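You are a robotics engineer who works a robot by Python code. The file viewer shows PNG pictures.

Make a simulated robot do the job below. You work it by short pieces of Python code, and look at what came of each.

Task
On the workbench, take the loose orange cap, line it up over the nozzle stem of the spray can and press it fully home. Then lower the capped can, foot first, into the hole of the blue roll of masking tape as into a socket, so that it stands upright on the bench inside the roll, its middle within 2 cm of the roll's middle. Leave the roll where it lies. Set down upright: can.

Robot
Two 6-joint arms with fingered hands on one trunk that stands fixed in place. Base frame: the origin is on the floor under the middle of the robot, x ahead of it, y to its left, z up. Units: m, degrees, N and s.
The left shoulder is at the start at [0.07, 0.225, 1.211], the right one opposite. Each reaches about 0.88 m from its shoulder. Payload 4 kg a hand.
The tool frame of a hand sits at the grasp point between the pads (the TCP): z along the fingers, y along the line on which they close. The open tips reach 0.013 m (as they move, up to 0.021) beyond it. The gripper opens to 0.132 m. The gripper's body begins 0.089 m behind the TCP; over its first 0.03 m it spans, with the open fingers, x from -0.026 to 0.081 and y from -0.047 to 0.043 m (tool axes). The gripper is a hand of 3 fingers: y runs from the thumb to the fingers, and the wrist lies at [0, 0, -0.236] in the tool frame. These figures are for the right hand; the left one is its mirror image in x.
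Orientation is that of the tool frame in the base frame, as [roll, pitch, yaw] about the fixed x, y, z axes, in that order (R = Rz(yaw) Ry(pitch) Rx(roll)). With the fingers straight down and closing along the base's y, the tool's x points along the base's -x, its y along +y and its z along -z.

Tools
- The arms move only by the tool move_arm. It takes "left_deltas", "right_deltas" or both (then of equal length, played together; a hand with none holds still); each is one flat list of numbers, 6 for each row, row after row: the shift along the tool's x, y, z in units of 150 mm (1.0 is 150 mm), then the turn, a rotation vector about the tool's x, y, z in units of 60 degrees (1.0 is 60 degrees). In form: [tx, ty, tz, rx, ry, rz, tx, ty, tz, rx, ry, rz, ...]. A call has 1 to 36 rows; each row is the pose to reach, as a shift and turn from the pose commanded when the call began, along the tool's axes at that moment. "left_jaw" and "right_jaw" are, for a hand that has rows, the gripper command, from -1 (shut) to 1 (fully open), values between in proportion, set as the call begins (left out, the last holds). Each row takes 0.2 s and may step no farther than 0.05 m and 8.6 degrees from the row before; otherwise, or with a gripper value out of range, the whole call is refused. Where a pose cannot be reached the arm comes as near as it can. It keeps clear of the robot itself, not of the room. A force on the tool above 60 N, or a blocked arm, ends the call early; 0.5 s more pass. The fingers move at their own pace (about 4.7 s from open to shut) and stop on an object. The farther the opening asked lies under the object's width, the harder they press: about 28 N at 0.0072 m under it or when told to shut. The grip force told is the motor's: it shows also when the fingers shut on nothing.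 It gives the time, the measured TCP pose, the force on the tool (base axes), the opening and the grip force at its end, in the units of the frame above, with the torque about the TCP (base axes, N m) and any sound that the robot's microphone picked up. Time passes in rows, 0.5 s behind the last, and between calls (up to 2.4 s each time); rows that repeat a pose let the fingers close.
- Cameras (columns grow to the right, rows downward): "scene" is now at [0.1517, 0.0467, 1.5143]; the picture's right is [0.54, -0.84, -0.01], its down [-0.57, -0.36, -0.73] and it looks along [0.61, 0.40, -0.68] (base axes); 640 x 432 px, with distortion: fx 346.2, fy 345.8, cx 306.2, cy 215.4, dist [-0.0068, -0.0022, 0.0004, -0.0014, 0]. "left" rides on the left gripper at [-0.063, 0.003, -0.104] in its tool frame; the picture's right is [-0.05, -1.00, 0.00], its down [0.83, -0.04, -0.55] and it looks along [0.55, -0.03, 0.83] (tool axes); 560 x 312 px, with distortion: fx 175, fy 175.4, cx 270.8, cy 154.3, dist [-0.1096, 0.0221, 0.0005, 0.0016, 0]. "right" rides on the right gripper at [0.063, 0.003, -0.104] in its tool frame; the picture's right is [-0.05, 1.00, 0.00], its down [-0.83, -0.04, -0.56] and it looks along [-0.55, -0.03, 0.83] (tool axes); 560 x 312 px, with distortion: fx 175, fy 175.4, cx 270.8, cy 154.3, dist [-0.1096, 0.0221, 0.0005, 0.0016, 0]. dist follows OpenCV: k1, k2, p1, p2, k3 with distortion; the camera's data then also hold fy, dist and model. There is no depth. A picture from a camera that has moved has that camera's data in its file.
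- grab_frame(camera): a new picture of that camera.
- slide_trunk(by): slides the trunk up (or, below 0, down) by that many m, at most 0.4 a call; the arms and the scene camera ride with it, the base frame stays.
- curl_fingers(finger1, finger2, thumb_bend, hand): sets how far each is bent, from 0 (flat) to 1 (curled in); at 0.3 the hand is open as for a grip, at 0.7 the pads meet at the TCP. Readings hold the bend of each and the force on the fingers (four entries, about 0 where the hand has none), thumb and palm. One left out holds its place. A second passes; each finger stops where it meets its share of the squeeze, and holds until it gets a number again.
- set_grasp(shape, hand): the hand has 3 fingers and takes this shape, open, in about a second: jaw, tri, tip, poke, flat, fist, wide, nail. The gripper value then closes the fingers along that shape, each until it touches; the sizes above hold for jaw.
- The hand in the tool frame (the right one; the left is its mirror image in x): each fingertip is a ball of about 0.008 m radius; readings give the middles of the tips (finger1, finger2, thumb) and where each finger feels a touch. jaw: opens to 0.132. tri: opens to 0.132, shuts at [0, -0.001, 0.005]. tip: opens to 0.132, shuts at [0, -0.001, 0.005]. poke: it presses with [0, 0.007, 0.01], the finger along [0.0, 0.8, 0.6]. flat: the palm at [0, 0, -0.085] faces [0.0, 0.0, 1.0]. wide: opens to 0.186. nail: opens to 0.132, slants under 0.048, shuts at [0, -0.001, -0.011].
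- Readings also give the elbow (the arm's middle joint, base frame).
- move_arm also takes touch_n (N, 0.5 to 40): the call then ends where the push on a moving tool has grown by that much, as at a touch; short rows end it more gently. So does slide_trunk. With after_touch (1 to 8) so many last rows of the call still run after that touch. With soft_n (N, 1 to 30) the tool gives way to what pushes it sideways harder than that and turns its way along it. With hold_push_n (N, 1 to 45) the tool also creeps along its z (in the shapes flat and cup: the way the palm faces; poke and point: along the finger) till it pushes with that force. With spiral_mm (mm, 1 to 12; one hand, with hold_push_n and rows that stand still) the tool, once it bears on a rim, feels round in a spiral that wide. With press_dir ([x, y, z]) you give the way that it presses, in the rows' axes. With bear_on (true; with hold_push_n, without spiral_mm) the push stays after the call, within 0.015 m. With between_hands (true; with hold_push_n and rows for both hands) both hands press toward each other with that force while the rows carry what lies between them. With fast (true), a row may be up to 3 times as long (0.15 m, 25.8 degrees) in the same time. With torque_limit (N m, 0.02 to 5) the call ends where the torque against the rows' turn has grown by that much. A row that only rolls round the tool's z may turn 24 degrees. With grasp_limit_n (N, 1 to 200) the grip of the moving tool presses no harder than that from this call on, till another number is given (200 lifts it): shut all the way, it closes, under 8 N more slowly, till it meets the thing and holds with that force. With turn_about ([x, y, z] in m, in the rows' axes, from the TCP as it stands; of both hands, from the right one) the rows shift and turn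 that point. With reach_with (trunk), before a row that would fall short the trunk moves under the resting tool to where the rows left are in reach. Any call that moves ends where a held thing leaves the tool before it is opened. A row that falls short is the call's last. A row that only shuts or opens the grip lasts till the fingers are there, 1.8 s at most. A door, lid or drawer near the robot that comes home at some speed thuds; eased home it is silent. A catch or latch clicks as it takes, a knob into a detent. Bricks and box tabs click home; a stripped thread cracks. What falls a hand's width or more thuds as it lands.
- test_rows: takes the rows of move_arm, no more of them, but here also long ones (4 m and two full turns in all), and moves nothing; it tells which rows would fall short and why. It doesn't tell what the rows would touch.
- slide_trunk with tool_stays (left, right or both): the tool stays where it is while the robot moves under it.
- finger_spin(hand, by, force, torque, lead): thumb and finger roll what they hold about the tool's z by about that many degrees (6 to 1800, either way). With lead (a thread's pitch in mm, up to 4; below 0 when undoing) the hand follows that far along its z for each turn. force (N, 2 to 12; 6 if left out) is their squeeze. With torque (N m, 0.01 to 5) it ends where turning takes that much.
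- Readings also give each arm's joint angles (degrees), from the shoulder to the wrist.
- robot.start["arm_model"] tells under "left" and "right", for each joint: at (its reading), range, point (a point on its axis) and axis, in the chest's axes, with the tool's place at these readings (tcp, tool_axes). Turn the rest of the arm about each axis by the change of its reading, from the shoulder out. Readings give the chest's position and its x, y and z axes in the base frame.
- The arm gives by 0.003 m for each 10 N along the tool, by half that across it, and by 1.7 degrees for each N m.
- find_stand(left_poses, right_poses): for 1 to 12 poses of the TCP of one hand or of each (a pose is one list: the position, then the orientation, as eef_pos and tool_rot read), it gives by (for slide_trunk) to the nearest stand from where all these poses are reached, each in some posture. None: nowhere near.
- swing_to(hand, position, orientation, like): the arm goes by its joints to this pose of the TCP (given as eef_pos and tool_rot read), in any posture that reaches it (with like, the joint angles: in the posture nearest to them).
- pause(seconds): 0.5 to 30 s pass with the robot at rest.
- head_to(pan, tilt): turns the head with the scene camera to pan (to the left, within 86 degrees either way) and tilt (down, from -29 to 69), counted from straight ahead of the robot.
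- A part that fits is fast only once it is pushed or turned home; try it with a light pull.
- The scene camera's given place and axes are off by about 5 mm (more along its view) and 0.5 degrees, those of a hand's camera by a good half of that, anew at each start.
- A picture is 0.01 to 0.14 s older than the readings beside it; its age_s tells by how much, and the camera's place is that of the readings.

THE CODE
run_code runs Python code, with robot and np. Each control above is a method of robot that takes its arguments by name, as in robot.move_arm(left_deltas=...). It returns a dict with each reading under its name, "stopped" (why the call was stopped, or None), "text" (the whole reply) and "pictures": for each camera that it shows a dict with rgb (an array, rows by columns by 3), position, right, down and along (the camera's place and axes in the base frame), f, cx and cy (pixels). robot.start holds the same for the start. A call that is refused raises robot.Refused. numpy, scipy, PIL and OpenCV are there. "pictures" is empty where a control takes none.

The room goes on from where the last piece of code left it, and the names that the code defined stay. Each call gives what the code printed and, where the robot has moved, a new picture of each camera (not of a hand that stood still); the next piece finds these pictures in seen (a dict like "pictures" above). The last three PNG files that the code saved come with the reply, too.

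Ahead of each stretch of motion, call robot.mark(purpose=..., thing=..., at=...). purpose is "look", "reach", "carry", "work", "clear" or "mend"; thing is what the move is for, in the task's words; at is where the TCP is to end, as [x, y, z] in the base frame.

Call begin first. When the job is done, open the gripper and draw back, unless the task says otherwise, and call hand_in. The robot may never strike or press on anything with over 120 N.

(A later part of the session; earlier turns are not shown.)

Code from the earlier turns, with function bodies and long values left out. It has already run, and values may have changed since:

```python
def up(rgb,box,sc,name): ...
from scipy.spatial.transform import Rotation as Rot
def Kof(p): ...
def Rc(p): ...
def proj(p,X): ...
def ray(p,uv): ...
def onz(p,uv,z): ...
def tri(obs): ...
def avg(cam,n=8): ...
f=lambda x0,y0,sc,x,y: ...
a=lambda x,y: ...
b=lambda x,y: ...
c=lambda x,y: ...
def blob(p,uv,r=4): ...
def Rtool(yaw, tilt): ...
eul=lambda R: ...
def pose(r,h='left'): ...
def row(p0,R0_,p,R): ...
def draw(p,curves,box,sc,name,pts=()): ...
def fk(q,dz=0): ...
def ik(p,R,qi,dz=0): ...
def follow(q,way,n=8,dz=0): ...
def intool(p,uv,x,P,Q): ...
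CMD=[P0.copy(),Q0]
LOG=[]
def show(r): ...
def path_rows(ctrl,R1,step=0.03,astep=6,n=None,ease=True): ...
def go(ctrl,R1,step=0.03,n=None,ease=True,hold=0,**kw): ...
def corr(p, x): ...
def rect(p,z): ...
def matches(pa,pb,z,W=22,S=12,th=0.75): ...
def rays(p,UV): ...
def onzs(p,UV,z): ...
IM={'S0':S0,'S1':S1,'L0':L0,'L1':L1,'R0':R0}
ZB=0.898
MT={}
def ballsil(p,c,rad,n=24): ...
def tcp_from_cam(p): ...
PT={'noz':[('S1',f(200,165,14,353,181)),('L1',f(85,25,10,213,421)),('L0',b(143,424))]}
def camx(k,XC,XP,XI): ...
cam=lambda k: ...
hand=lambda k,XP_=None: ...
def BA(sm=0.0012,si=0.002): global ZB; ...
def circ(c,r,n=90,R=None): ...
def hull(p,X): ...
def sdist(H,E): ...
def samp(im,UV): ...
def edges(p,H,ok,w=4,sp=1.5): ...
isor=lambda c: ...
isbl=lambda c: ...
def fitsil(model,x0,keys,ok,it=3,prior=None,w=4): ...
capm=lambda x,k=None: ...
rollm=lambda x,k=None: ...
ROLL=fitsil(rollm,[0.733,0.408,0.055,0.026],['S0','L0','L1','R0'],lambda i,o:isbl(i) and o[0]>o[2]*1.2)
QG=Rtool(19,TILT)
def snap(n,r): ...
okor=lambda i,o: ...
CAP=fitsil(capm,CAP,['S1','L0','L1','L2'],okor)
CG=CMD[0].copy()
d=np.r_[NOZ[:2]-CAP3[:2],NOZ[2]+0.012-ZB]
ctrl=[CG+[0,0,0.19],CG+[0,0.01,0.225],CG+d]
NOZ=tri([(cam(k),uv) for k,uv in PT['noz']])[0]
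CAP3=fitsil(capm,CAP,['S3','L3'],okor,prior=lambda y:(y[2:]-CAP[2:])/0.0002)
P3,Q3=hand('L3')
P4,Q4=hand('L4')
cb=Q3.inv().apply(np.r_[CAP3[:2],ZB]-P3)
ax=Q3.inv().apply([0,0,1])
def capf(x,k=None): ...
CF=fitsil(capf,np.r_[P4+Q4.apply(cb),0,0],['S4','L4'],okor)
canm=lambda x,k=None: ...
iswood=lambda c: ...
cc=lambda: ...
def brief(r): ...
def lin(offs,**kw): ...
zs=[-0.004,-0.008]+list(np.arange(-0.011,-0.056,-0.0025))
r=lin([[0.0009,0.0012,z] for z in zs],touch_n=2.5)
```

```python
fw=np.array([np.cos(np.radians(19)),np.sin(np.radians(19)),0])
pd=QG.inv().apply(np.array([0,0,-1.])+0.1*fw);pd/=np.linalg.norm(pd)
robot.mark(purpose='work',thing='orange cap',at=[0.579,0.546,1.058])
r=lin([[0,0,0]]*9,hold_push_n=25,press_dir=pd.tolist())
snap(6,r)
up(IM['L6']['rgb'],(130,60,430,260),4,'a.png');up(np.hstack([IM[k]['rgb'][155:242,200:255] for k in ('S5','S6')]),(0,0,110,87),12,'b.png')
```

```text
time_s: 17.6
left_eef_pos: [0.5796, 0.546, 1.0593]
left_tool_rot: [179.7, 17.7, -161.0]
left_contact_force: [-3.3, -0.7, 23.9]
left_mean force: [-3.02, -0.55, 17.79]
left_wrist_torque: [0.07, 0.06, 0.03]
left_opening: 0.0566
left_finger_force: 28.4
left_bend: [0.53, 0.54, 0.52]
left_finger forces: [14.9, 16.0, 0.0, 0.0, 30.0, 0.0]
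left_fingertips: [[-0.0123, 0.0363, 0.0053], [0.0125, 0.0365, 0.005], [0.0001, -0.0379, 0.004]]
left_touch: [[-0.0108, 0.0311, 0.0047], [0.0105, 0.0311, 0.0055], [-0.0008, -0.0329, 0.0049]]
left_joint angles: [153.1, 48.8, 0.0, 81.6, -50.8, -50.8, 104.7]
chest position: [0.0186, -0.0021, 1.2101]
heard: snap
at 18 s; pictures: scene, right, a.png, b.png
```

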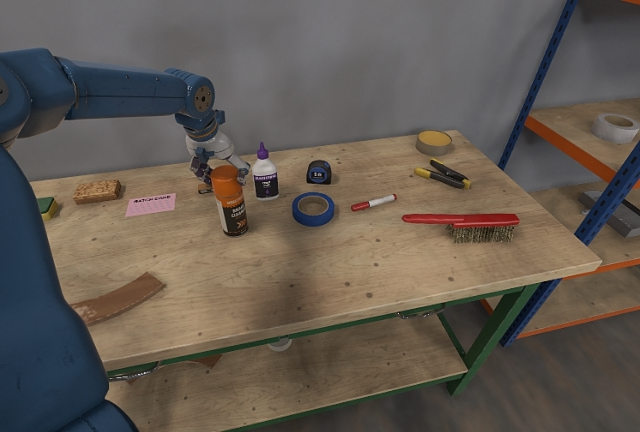

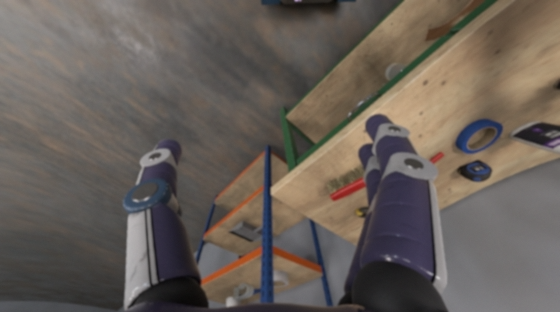

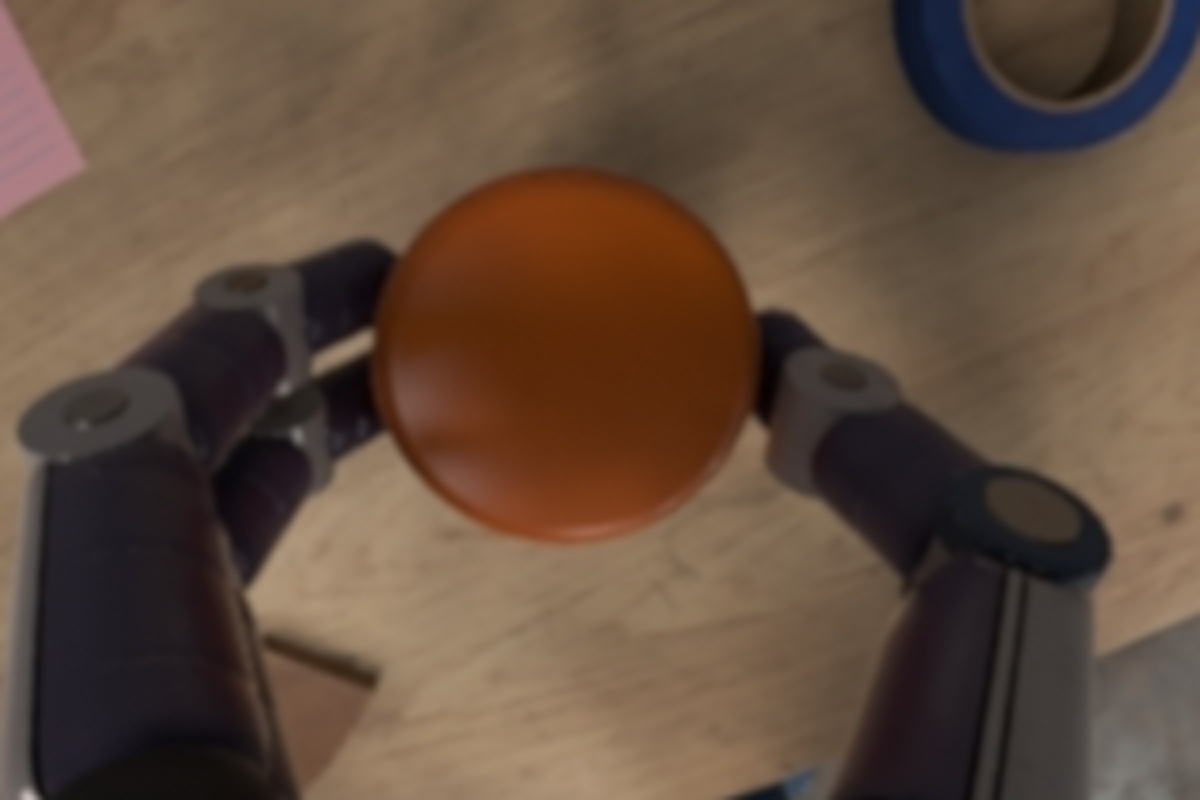

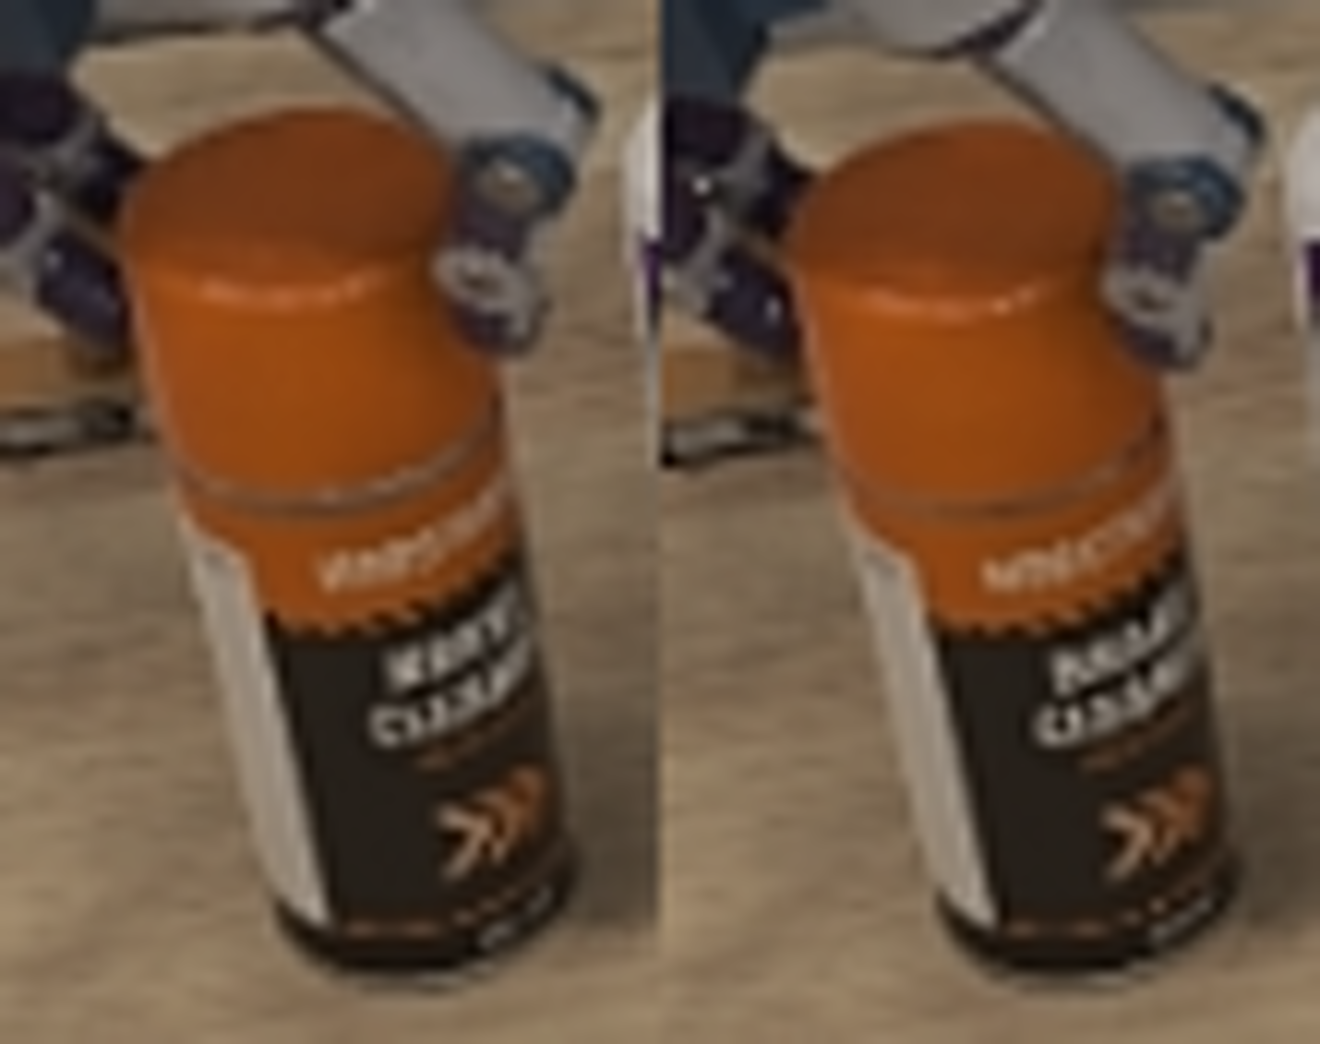

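```python
g=robot.grab_frame(camera='left');print(g['text'])
for k in ('S5','S6','L5','L6'): print(k,IM[k]['position'],IM[k]['along'])
print(robot.test_rows(left_deltas=[0.]*6)['text'])
P,Q=pose(r);print([(P+Q.apply(t)).round(4) for t in r['left_fingertips']])
```

```text
taken
S5 [0.1514 0.0464 1.5143] [ 0.6145  0.4031 -0.6782]
S6 [0.1465 0.0429 1.515 ] [ 0.6169  0.4048 -0.675 ]
L5 [0.6061 0.5606 1.1803] [-0.2645 -0.1213 -0.9567]
L6 [0.6056 0.5581 1.1786] [-0.2548 -0.1136 -0.9602]
every row is in reach
left fingertips at the last pose, as now bent (base frame): [[0.582, 0.585, 1.043], [0.56, 0.578, 1.036], [0.595, 0.512, 1.041]]
[array([0.5803, 0.5847, 1.0582]), array([0.5578, 0.5771, 1.0509]), array([0.593 , 0.5106, 1.0553])]
at 18 s; pictures: scene
```

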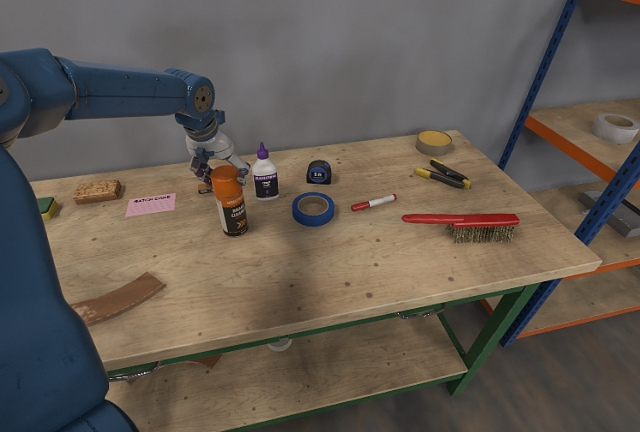

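```python
CMD[0]=P+np.array([0.002,0.0008,-0.0148])
robot.mark(purpose='work',thing='orange cap (light pull)',at=[0.579,0.546,1.069])
r=lin([[-0.0006,-0.0002,0.006],[-0.0012,-0.0004,0.012],[-0.0016,-0.0005,0.017],[-0.0016,-0.0005,0.022],[-0.0016,-0.0005,0.027],[-0.0016,-0.0005,0.027],[-0.0016,-0.0005,0.027]])
snap(7,r)
up(IM['L7']['rgb'],(130,0,500,260),4,'a.png');up(np.hstack([IM[k]['rgb'][155:242,200:255] for k in ('S6','S7')]),(0,0,110,87),12,'b.png')
```

```text
time_s: 19.3
left_eef_pos: [0.5806, 0.5471, 1.0715]
left_tool_rot: [-179.8, 16.8, -160.9]
left_contact_force: [0.0, -0.7, -2.9]
left_mean force: [0.14, 0.08, -3.26]
left_wrist_torque: [-0.01, 0.02, 0.0]
left_opening: 0.0569
left_finger_force: 28.3
left_bend: [0.53, 0.53, 0.52]
left_finger forces: [14.4, 13.7, 0.0, 0.0, 27.9, 0.0]
left_fingertips: [[-0.0123, 0.0363, 0.0053], [0.0125, 0.0365, 0.005], [0.0001, -0.0379, 0.004]]
left_touch: [[-0.0112, 0.0316, 0.0053], [0.0101, 0.0308, 0.0069], [-0.0006, -0.0325, 0.0038]]
left_joint angles: [154.5, 48.2, 0.0, 81.0, -49.5, -53.2, 103.8]
chest position: [0.0239, 0.001, 1.2104]
at 19 s; pictures: scene, right, left, a.png, b.png
```

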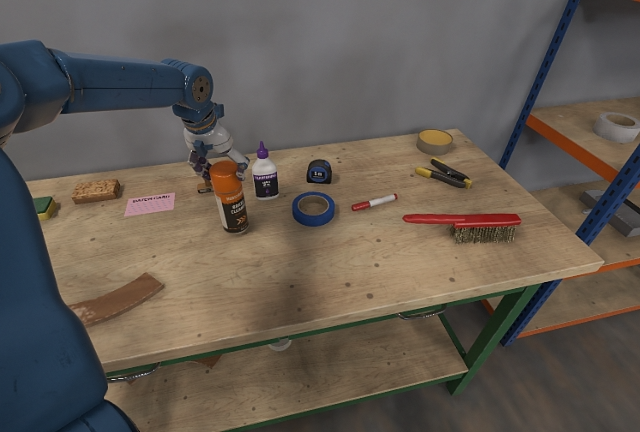

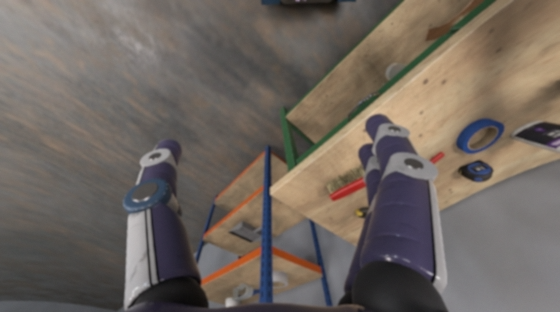

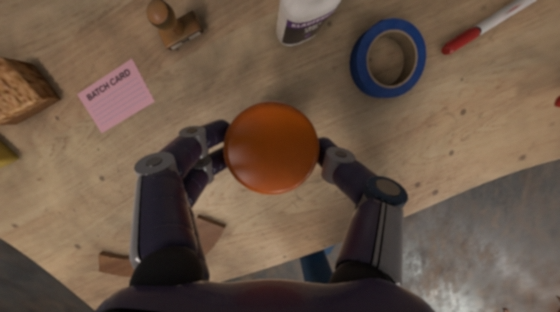

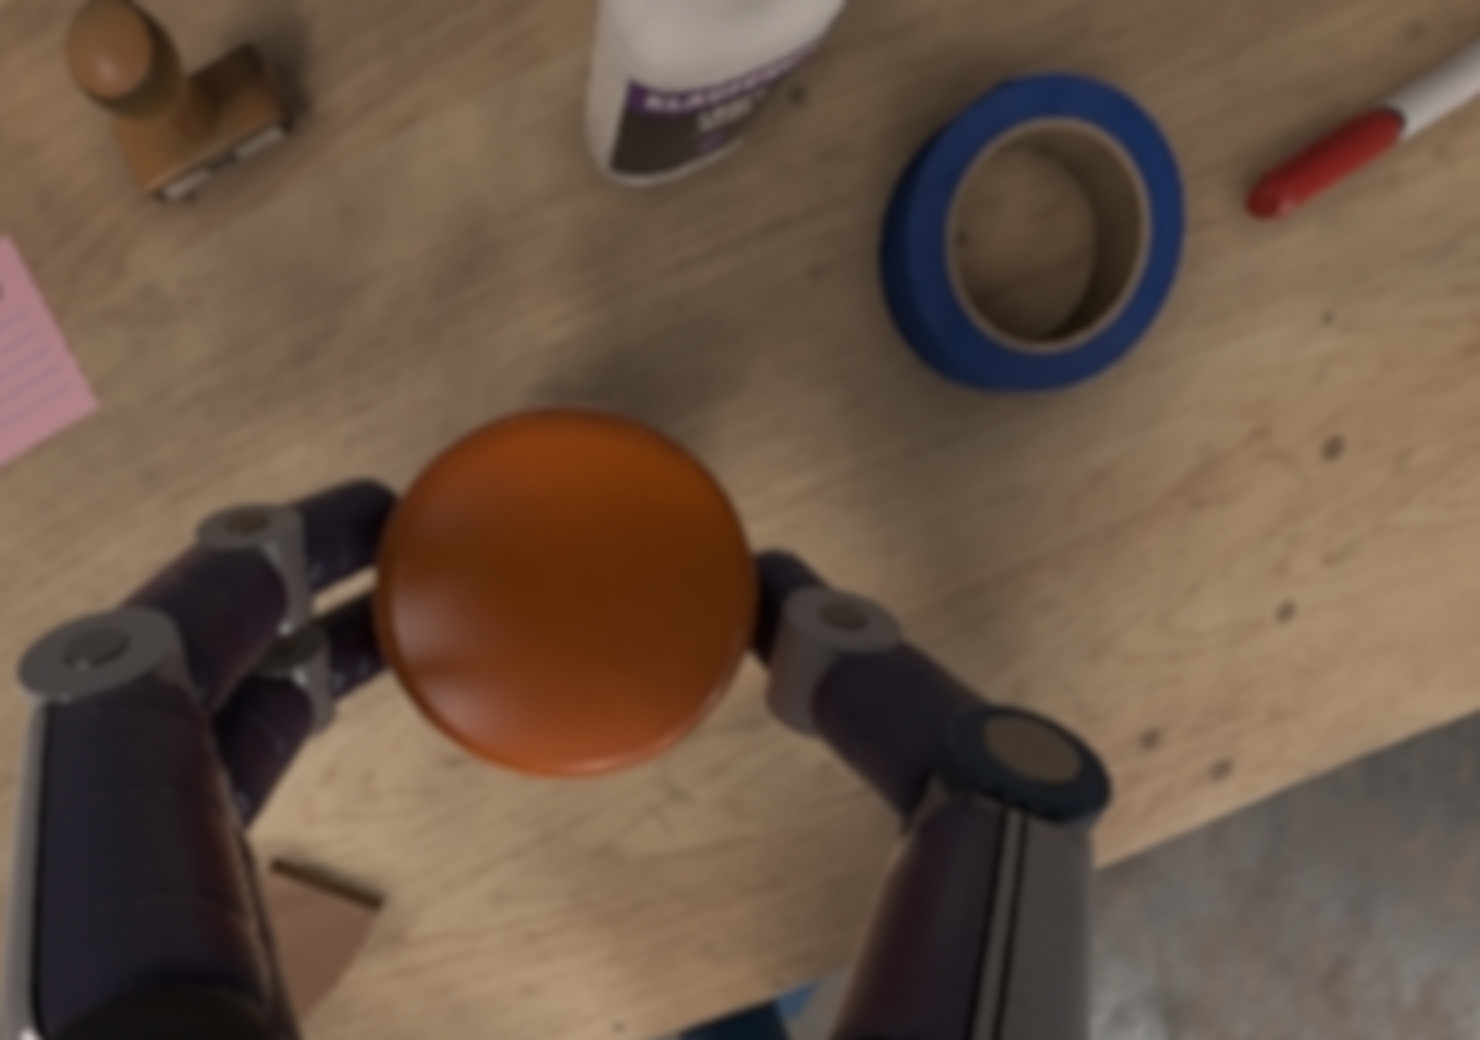

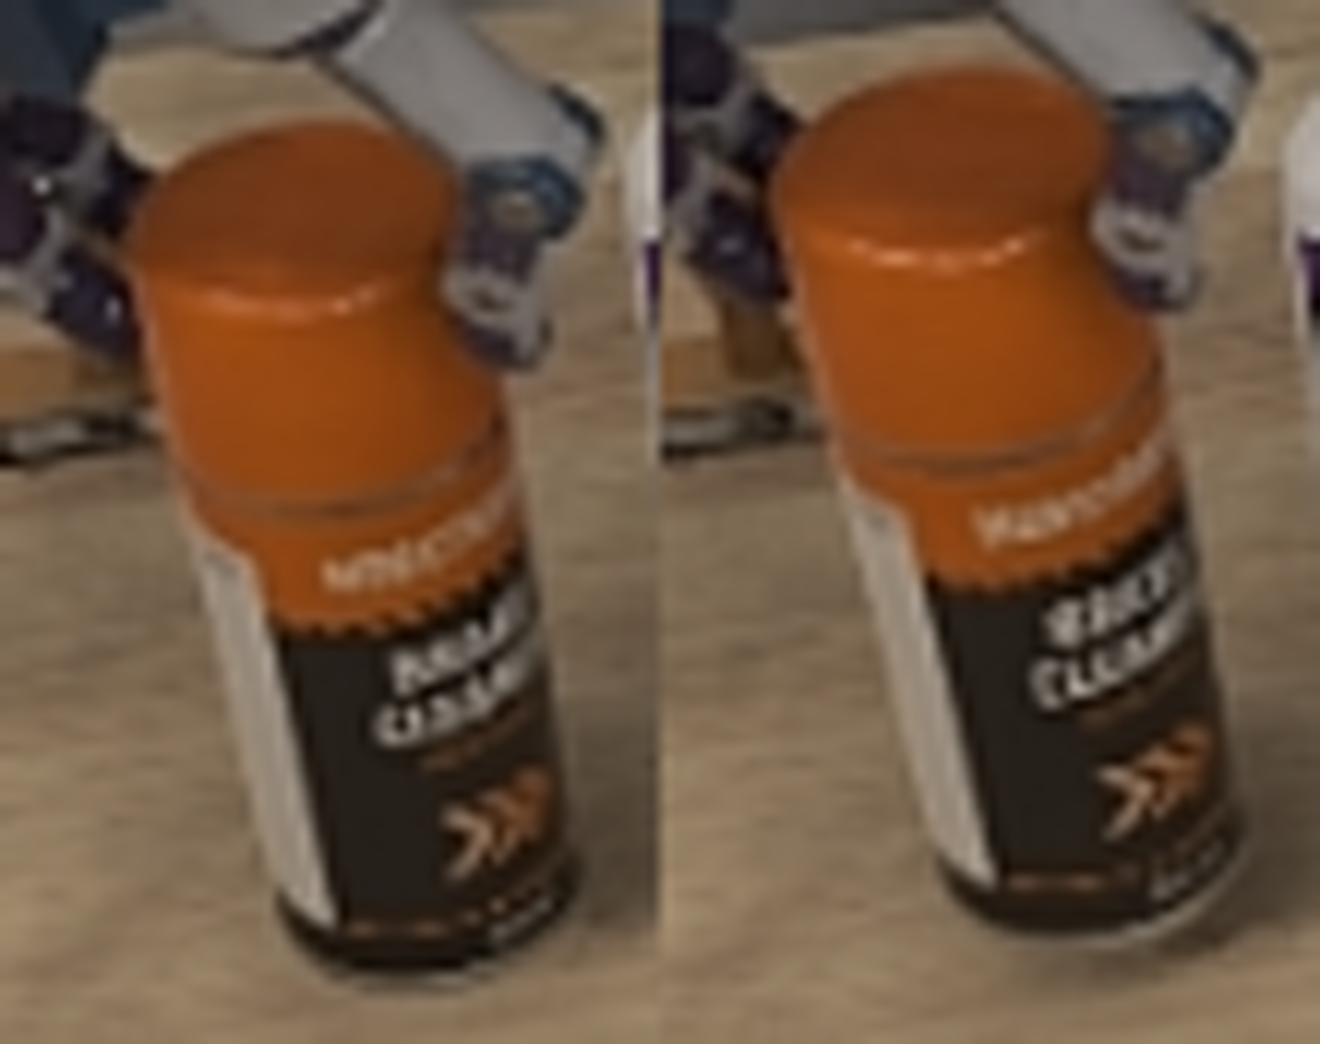

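```python
ROLL=fitsil(rollm,ROLL,['S0','S4','L1','L2','L4'],lambda i,o:isbl(i) and o[0]>o[2]*1.2)
print('bottle foot',onzs(cam('S4'),[f(180,125,9,*u) for u in ((695,660),(790,675),(888,635))],ZB).round(3))
P7=(pose(r)[0]+tcp_from_cam(IM['L7'])[0])/2;print(P7)
goal=np.array([ROLL[0]-0.001,ROLL[1]-0.0007,1.098]);d=goal-P7;C7=CMD[0].copy()
robot.mark(purpose='carry',thing='capped spray can',at=goal.round(4).tolist())
r=go([C7+[0.01,-0.03,0.04],C7+[d[0]*0.55,d[1]*0.85,0.04],C7+d],QG,n=13)
snap(8,r)
up(IM['L8']['rgb'],(130,0,430,260),4,'a.png');up(IM['S8']['rgb'],(260,110,370,240),9,'b.png')
```

```text
[0.7383 0.414  0.0559 0.0245] {'S0': (84, np.float64(0.13)), 'S4': (84, np.float64(0.11)), 'L1': (93, np.float64(0.08)), 'L2': (93, np.float64(0.07)), 'L4': (148, np.float64(0.11))}
bottle foot [[0.704 0.578 0.9  ]
 [0.713 0.548 0.9  ]
 [0.746 0.534 0.9  ]]
[0.57994457 0.54789365 1.07063799]
stopped None
time_s 23.0
left_eef_pos [0.7373, 0.4131, 1.0994]
left_tool_rot [179.9, 16.7, -161.2]
left_contact_force [1.1, 0.0, -3.8]
left_wrist_torque [0.01, 0.0, 0.0]
left_opening 0.0568
left_finger_force 28.2
left_finger forces [14.4, 13.4, 0.1, 0.1, 27.5, 0.1]
left_fingertips [[-0.0123, 0.0363, 0.0053], [0.0125, 0.0365, 0.005], [0.0001, -0.0379, 0.004]]
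left_joint angles [125.8, 17.0, 0.0, 45.2, -12.0, -61.9, 97.4]
chest position [0.0236, 0.0006, 1.2105]
at 23 s; pictures: scene, left, a.png, b.png
```

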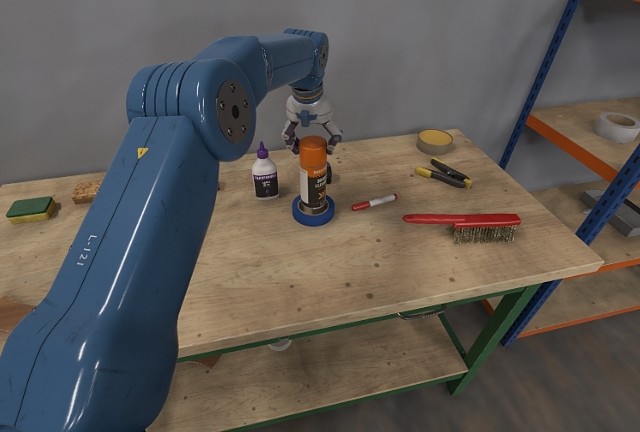

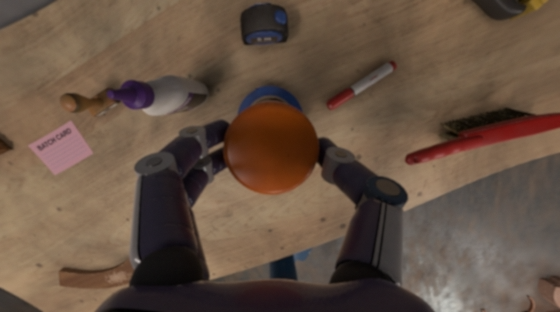

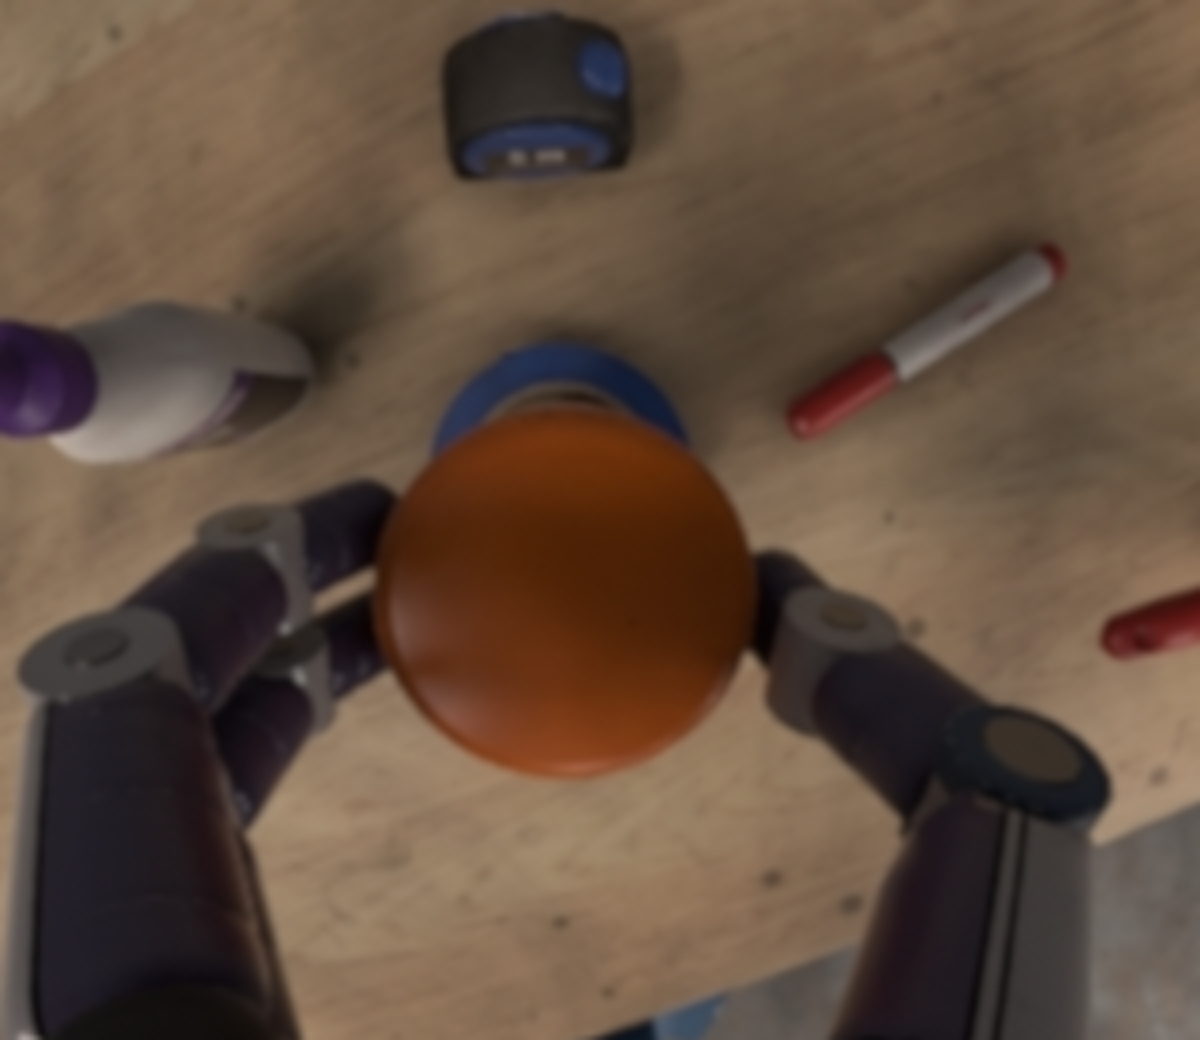

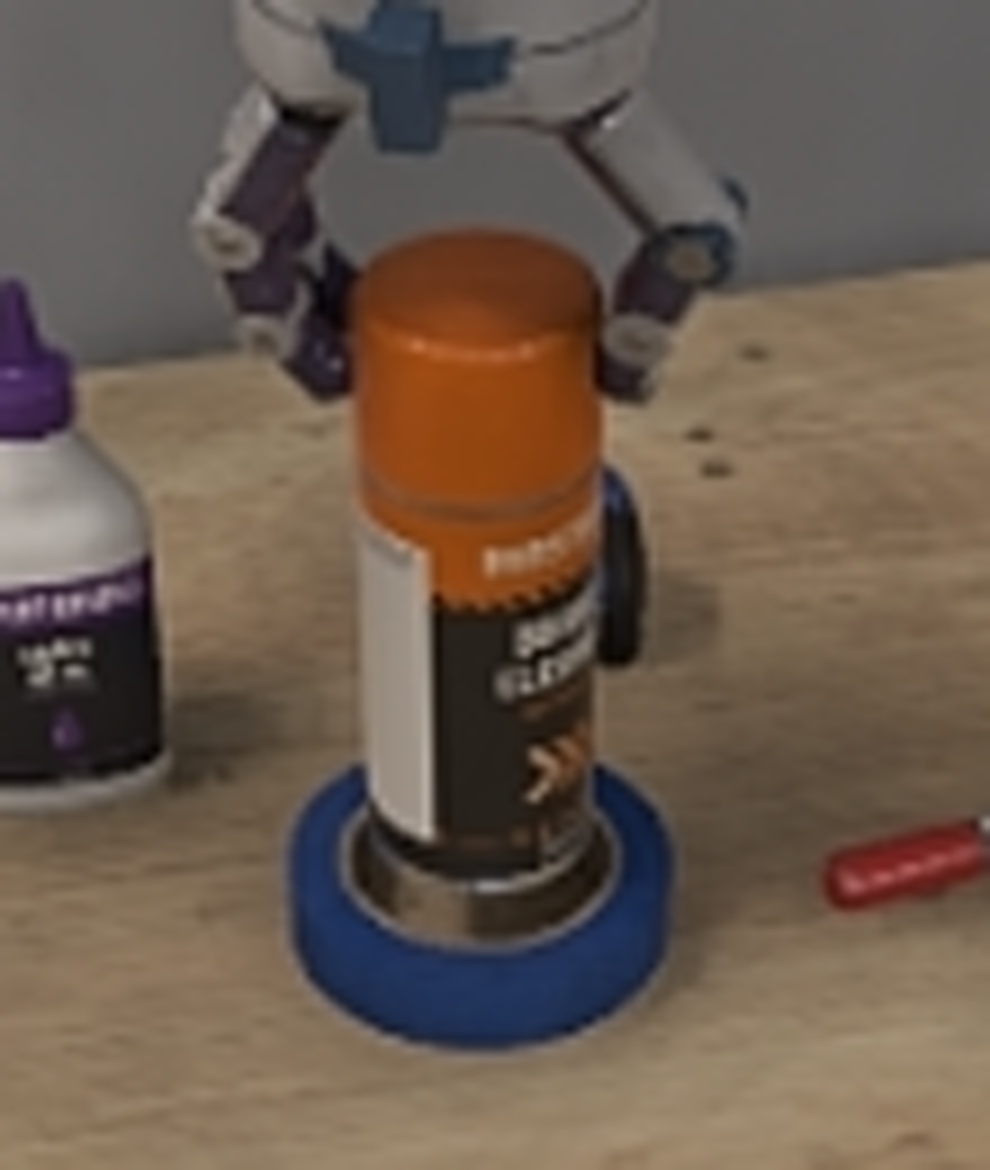

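```python
zf=ZB+(1.099-1.0605)
draw(cam('S8'),[circ([*ROLL[:2],zf],.0305,50),circ([*ROLL[:2],ZB+ROLL[3]],.038,60),circ([*ROLL[:2],zf+0.1275],.0312,50),circ([*ROLL[:2],zf+0.171],.0312,50)],(280,128,350,232),12,'b.png')
```

```text
at 23 s; pictures: b.png
```

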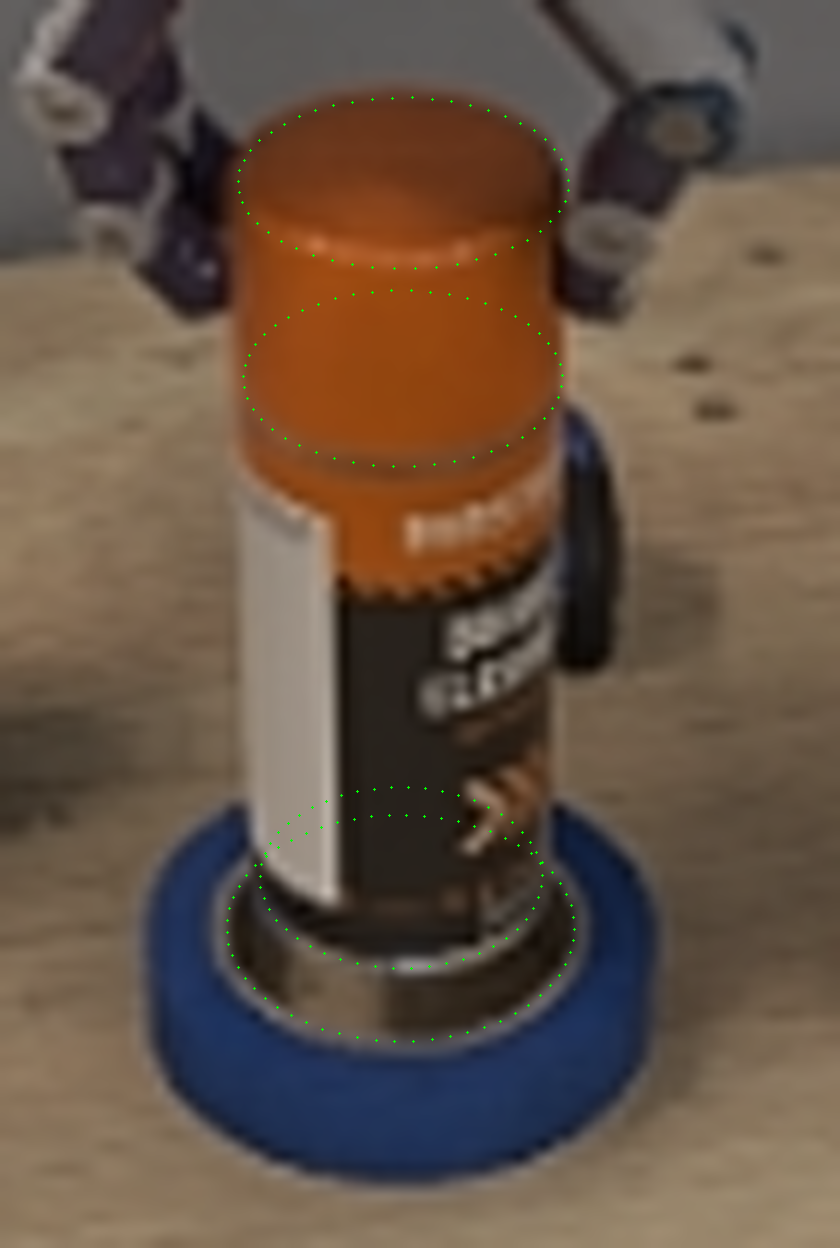

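```python
robot.mark(purpose='carry',thing='capped spray can',at=[0.7373,0.413,1.06])
zs=[-0.005,-0.010,-0.015,-0.020,-0.025,-0.030,-0.034,-0.037,-0.0395,-0.042,-0.044,-0.046,-0.048]
r=lin([[0.0003,-0.0004,z] for z in zs],touch_n=3.5)
snap(9,r)
up(IM['S9']['rgb'],(260,110,370,240),9,'b.png')
```

```text
time_s: 25.9
left_eef_pos: [0.7376, 0.4103, 1.0615]
left_tool_rot: [-179.8, 16.7, -160.8]
left_contact_force: [0.6, 0.1, -1.8]
left_wrist_torque: [0.03, 0.02, 0.0]
left_opening: 0.057
left_finger_force: 27.9
left_bend: [0.53, 0.53, 0.52]
left_finger forces: [14.2, 13.6, 0.1, 0.1, 27.6, 0.0]
left_fingertips: [[-0.0123, 0.0363, 0.0053], [0.0125, 0.0365, 0.005], [0.0001, -0.0379, 0.004]]
left_touch: [[-0.0111, 0.0301, 0.0049], [0.0101, 0.0312, 0.0062], [-0.0006, -0.0328, 0.0042]]
left_joint angles: [124.4, 17.3, 0.0, 49.4, -12.2, -56.2, 98.5]
chest position: [0.0237, 0.0005, 1.2104]
stopped in row 10 (left hand): the force on the tool changed by as much as was asked; the commanded pose now lies on the row's line, as far along as the tool got
at 26 s; pictures: scene, left, b.png
```

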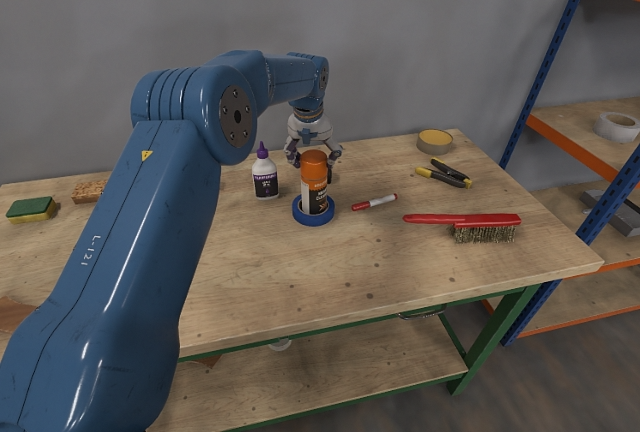

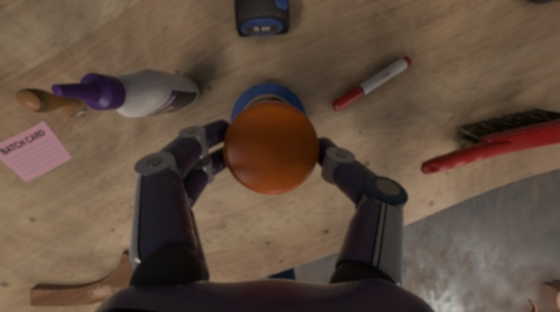

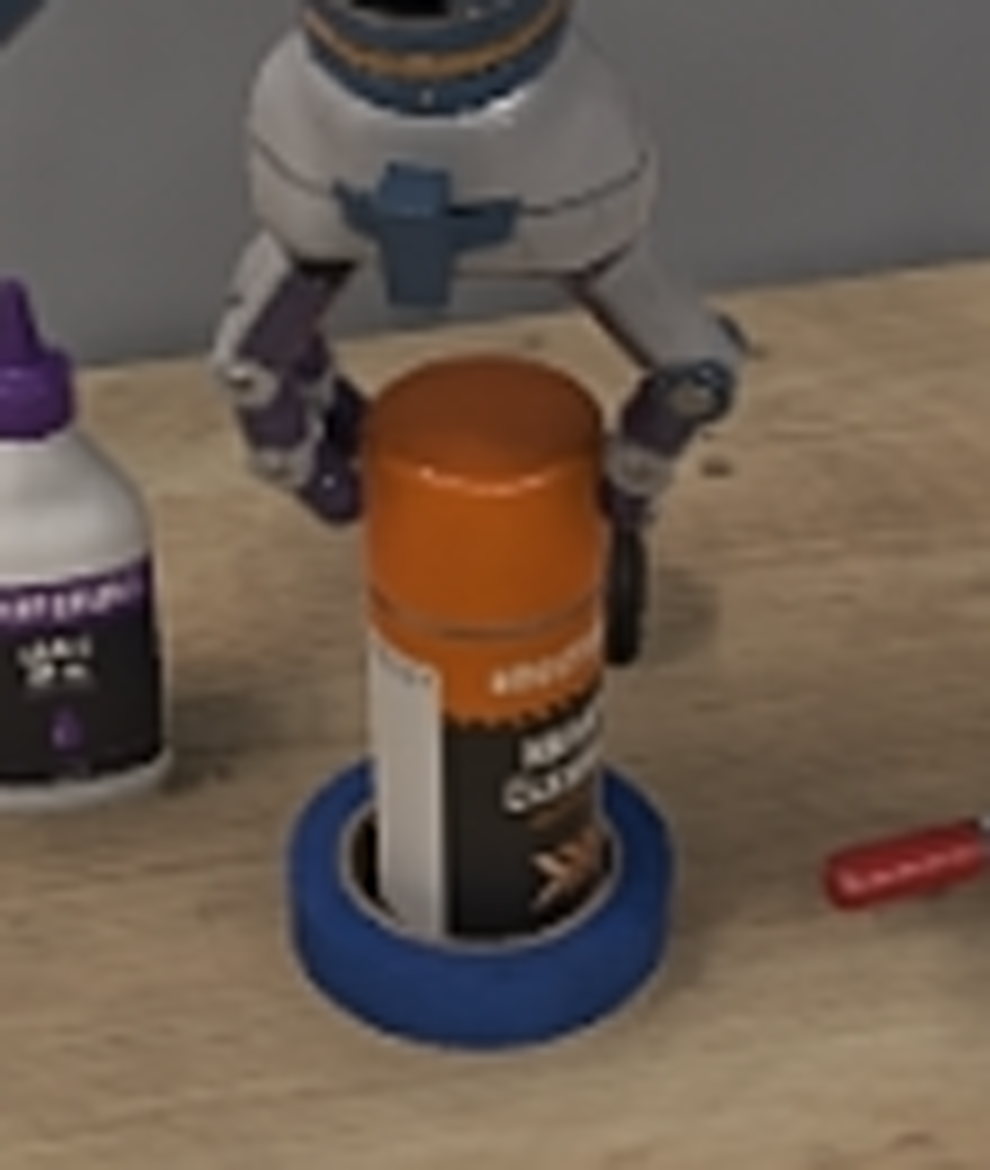

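```python
robot.mark(purpose='clear',thing='capped spray can',at=[0.64,0.37,1.19])
r=lin([[0,0,-0.001]]*2,left_jaw=0.35)
if r['left_opening']>0.07:
    C=CMD[0].copy()
    r=go([C+[-0.015,-0.005,0.085],C+[-0.10,-0.04,0.13]],QG,left_jaw=1.0)
snap(10,r)
up(IM['L10']['rgb'],(0,0,560,312),2,'a.png');up(IM['S10']['rgb'],(260,110,370,240),9,'b.png')
```

```text
time_s: 27.2
left_eef_pos: [0.7377, 0.4104, 1.0612]
left_tool_rot: [-179.9, 16.7, -160.9]
left_contact_force: [0.0, -0.7, 0.8]
left_wrist_torque: [-0.01, -0.03, 0.01]
left_opening: 0.0888
left_finger_force: 0.0
left_bend: [0.43, 0.43, 0.43]
left_finger forces: [0.0, 0.1, 0.0, 0.0, 0.0, 0.0]
left_fingertips: [[-0.0124, 0.0526, 0.0039], [0.0124, 0.0524, 0.0054], [-0.0003, -0.0533, 0.0038]]
left_joint angles: [124.0, 17.3, 0.0, 48.9, -12.0, -56.6, 98.3]
chest position: [0.0224, 0.0008, 1.2099]
stopped None
time_s 29.6
left_eef_pos [0.636, 0.3704, 1.1933]
left_tool_rot [-179.7, 16.9, -160.9]
left_contact_force [-0.4, 0.3, 0.1]
left_wrist_torque [-0.05, 0.02, 0.03]
left_opening 0.1315
left_finger_force 0.1
left_finger forces [0.1, 0.0, 0.0, 0.1, 0.0, 0.1]
left_fingertips [[-0.0118, 0.0736, 0.0057], [0.0121, 0.074, 0.0053], [-0.0006, -0.0758, 0.0036]]
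left_joint angles [154.4, 17.2, 0.0, 77.3, -20.7, -59.1, 107.1]
chest position [0.0223, 0.0008, 1.2099]
at 30 s; pictures: scene, left, a.png, b.png
```

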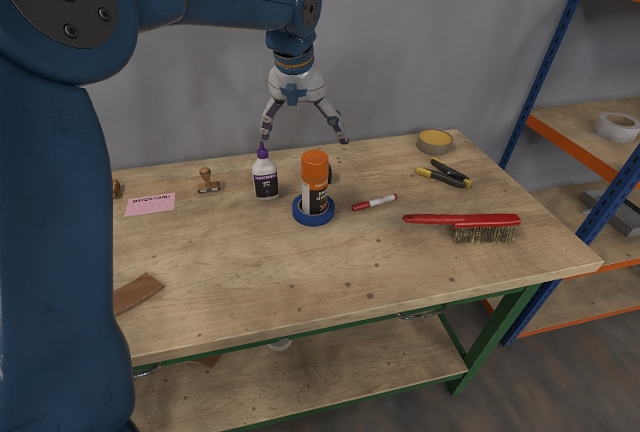

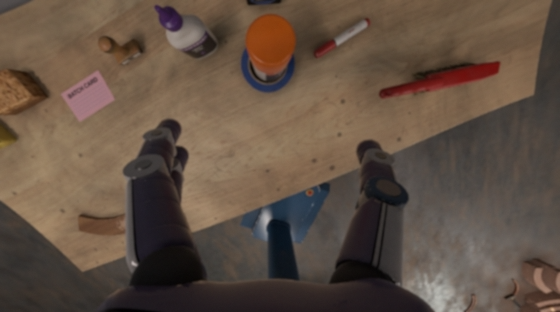

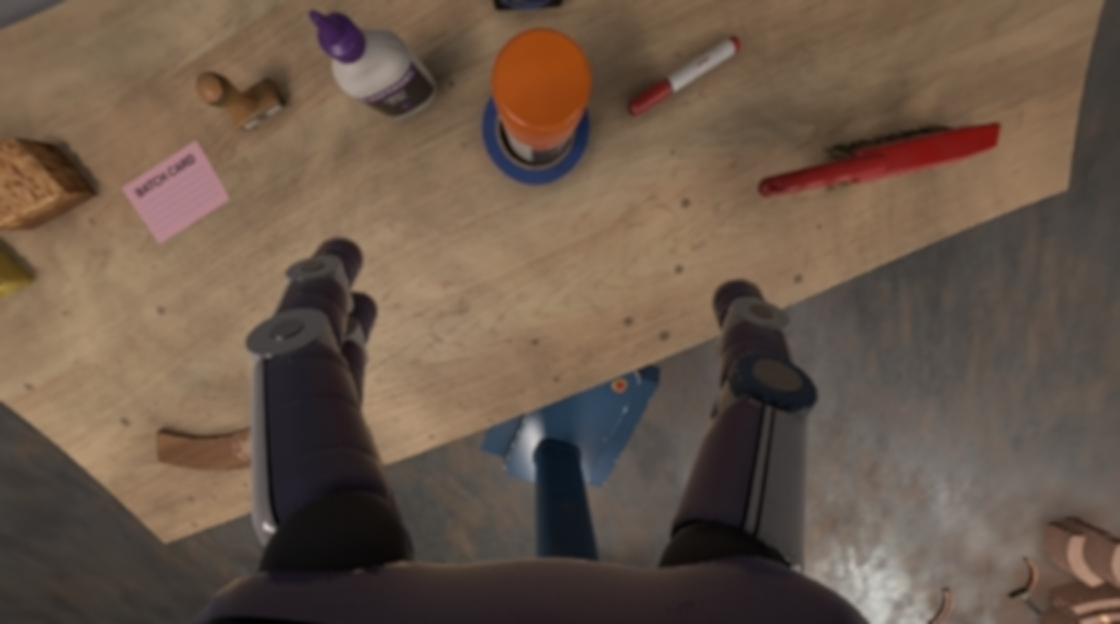

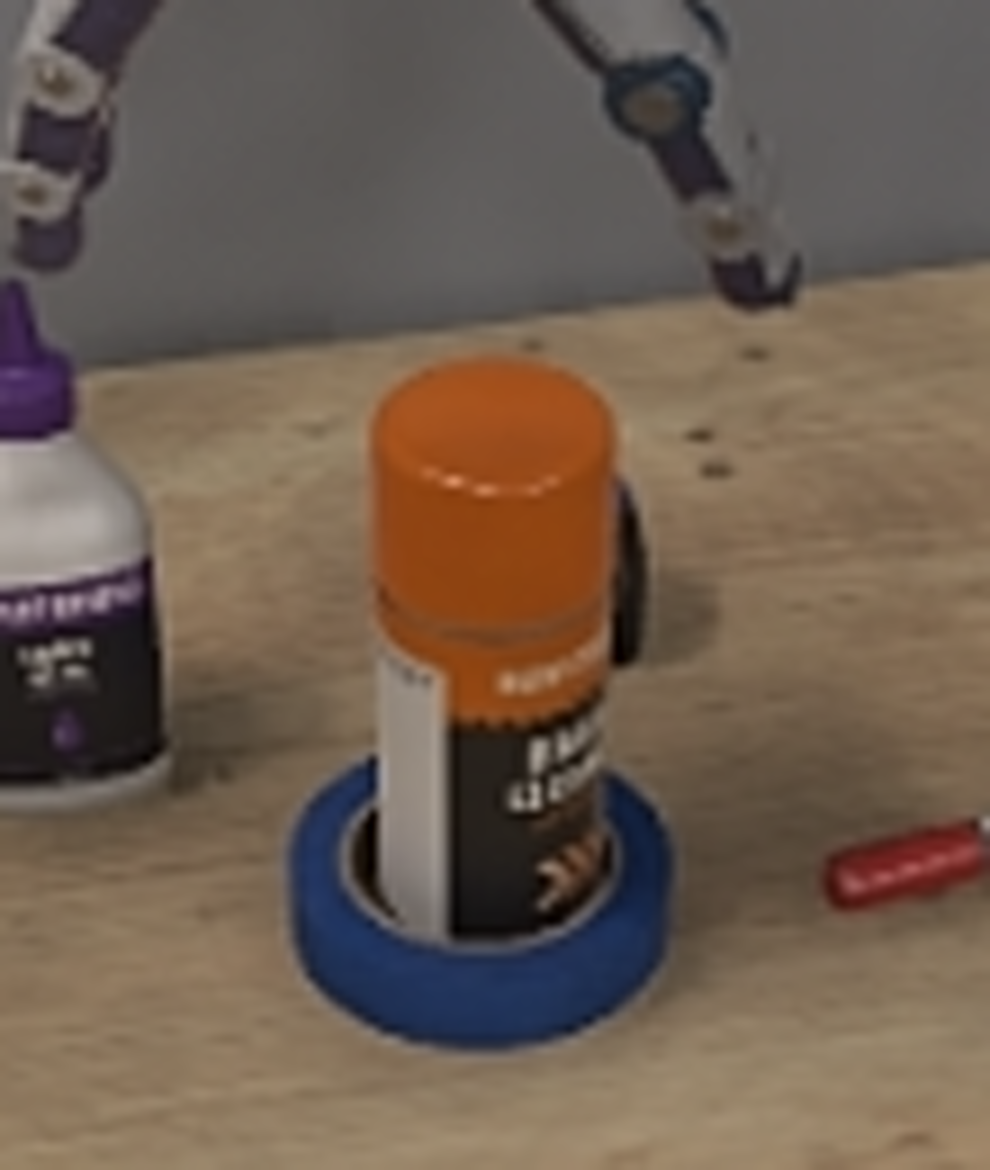

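```python
top=tri([(cam('S10'),f(260,110,9,494,421)),(cam('L10'),f(0,0,2,542,77))]);print(top)
R2=fitsil(rollm,ROLL,['S10','L10'],lambda i,o:isbl(i) and iswood(o),prior=lambda y:(y[2:]-ROLL[2:])/0.0002)
print('roll moved',np.linalg.norm(R2[:2]-ROLL[:2]),'can off',np.linalg.norm(top[0][:2]-R2[:2]))
```

```text
(array([0.74239067, 0.41230436, 1.07144009]), [array([ 0.2, -0. ]), array([-0.3,  0.1])])
[0.7392 0.415  0.0558 0.0242] {'S10': (64, np.float64(0.28)), 'L10': (68, np.float64(0.11))}
roll moved 0.0013519229183718755 can off 0.004137473851205557
at 30 s; pictures: none, as the robot has not moved
```

Request:
hand_in()

```text
Handed in.
```

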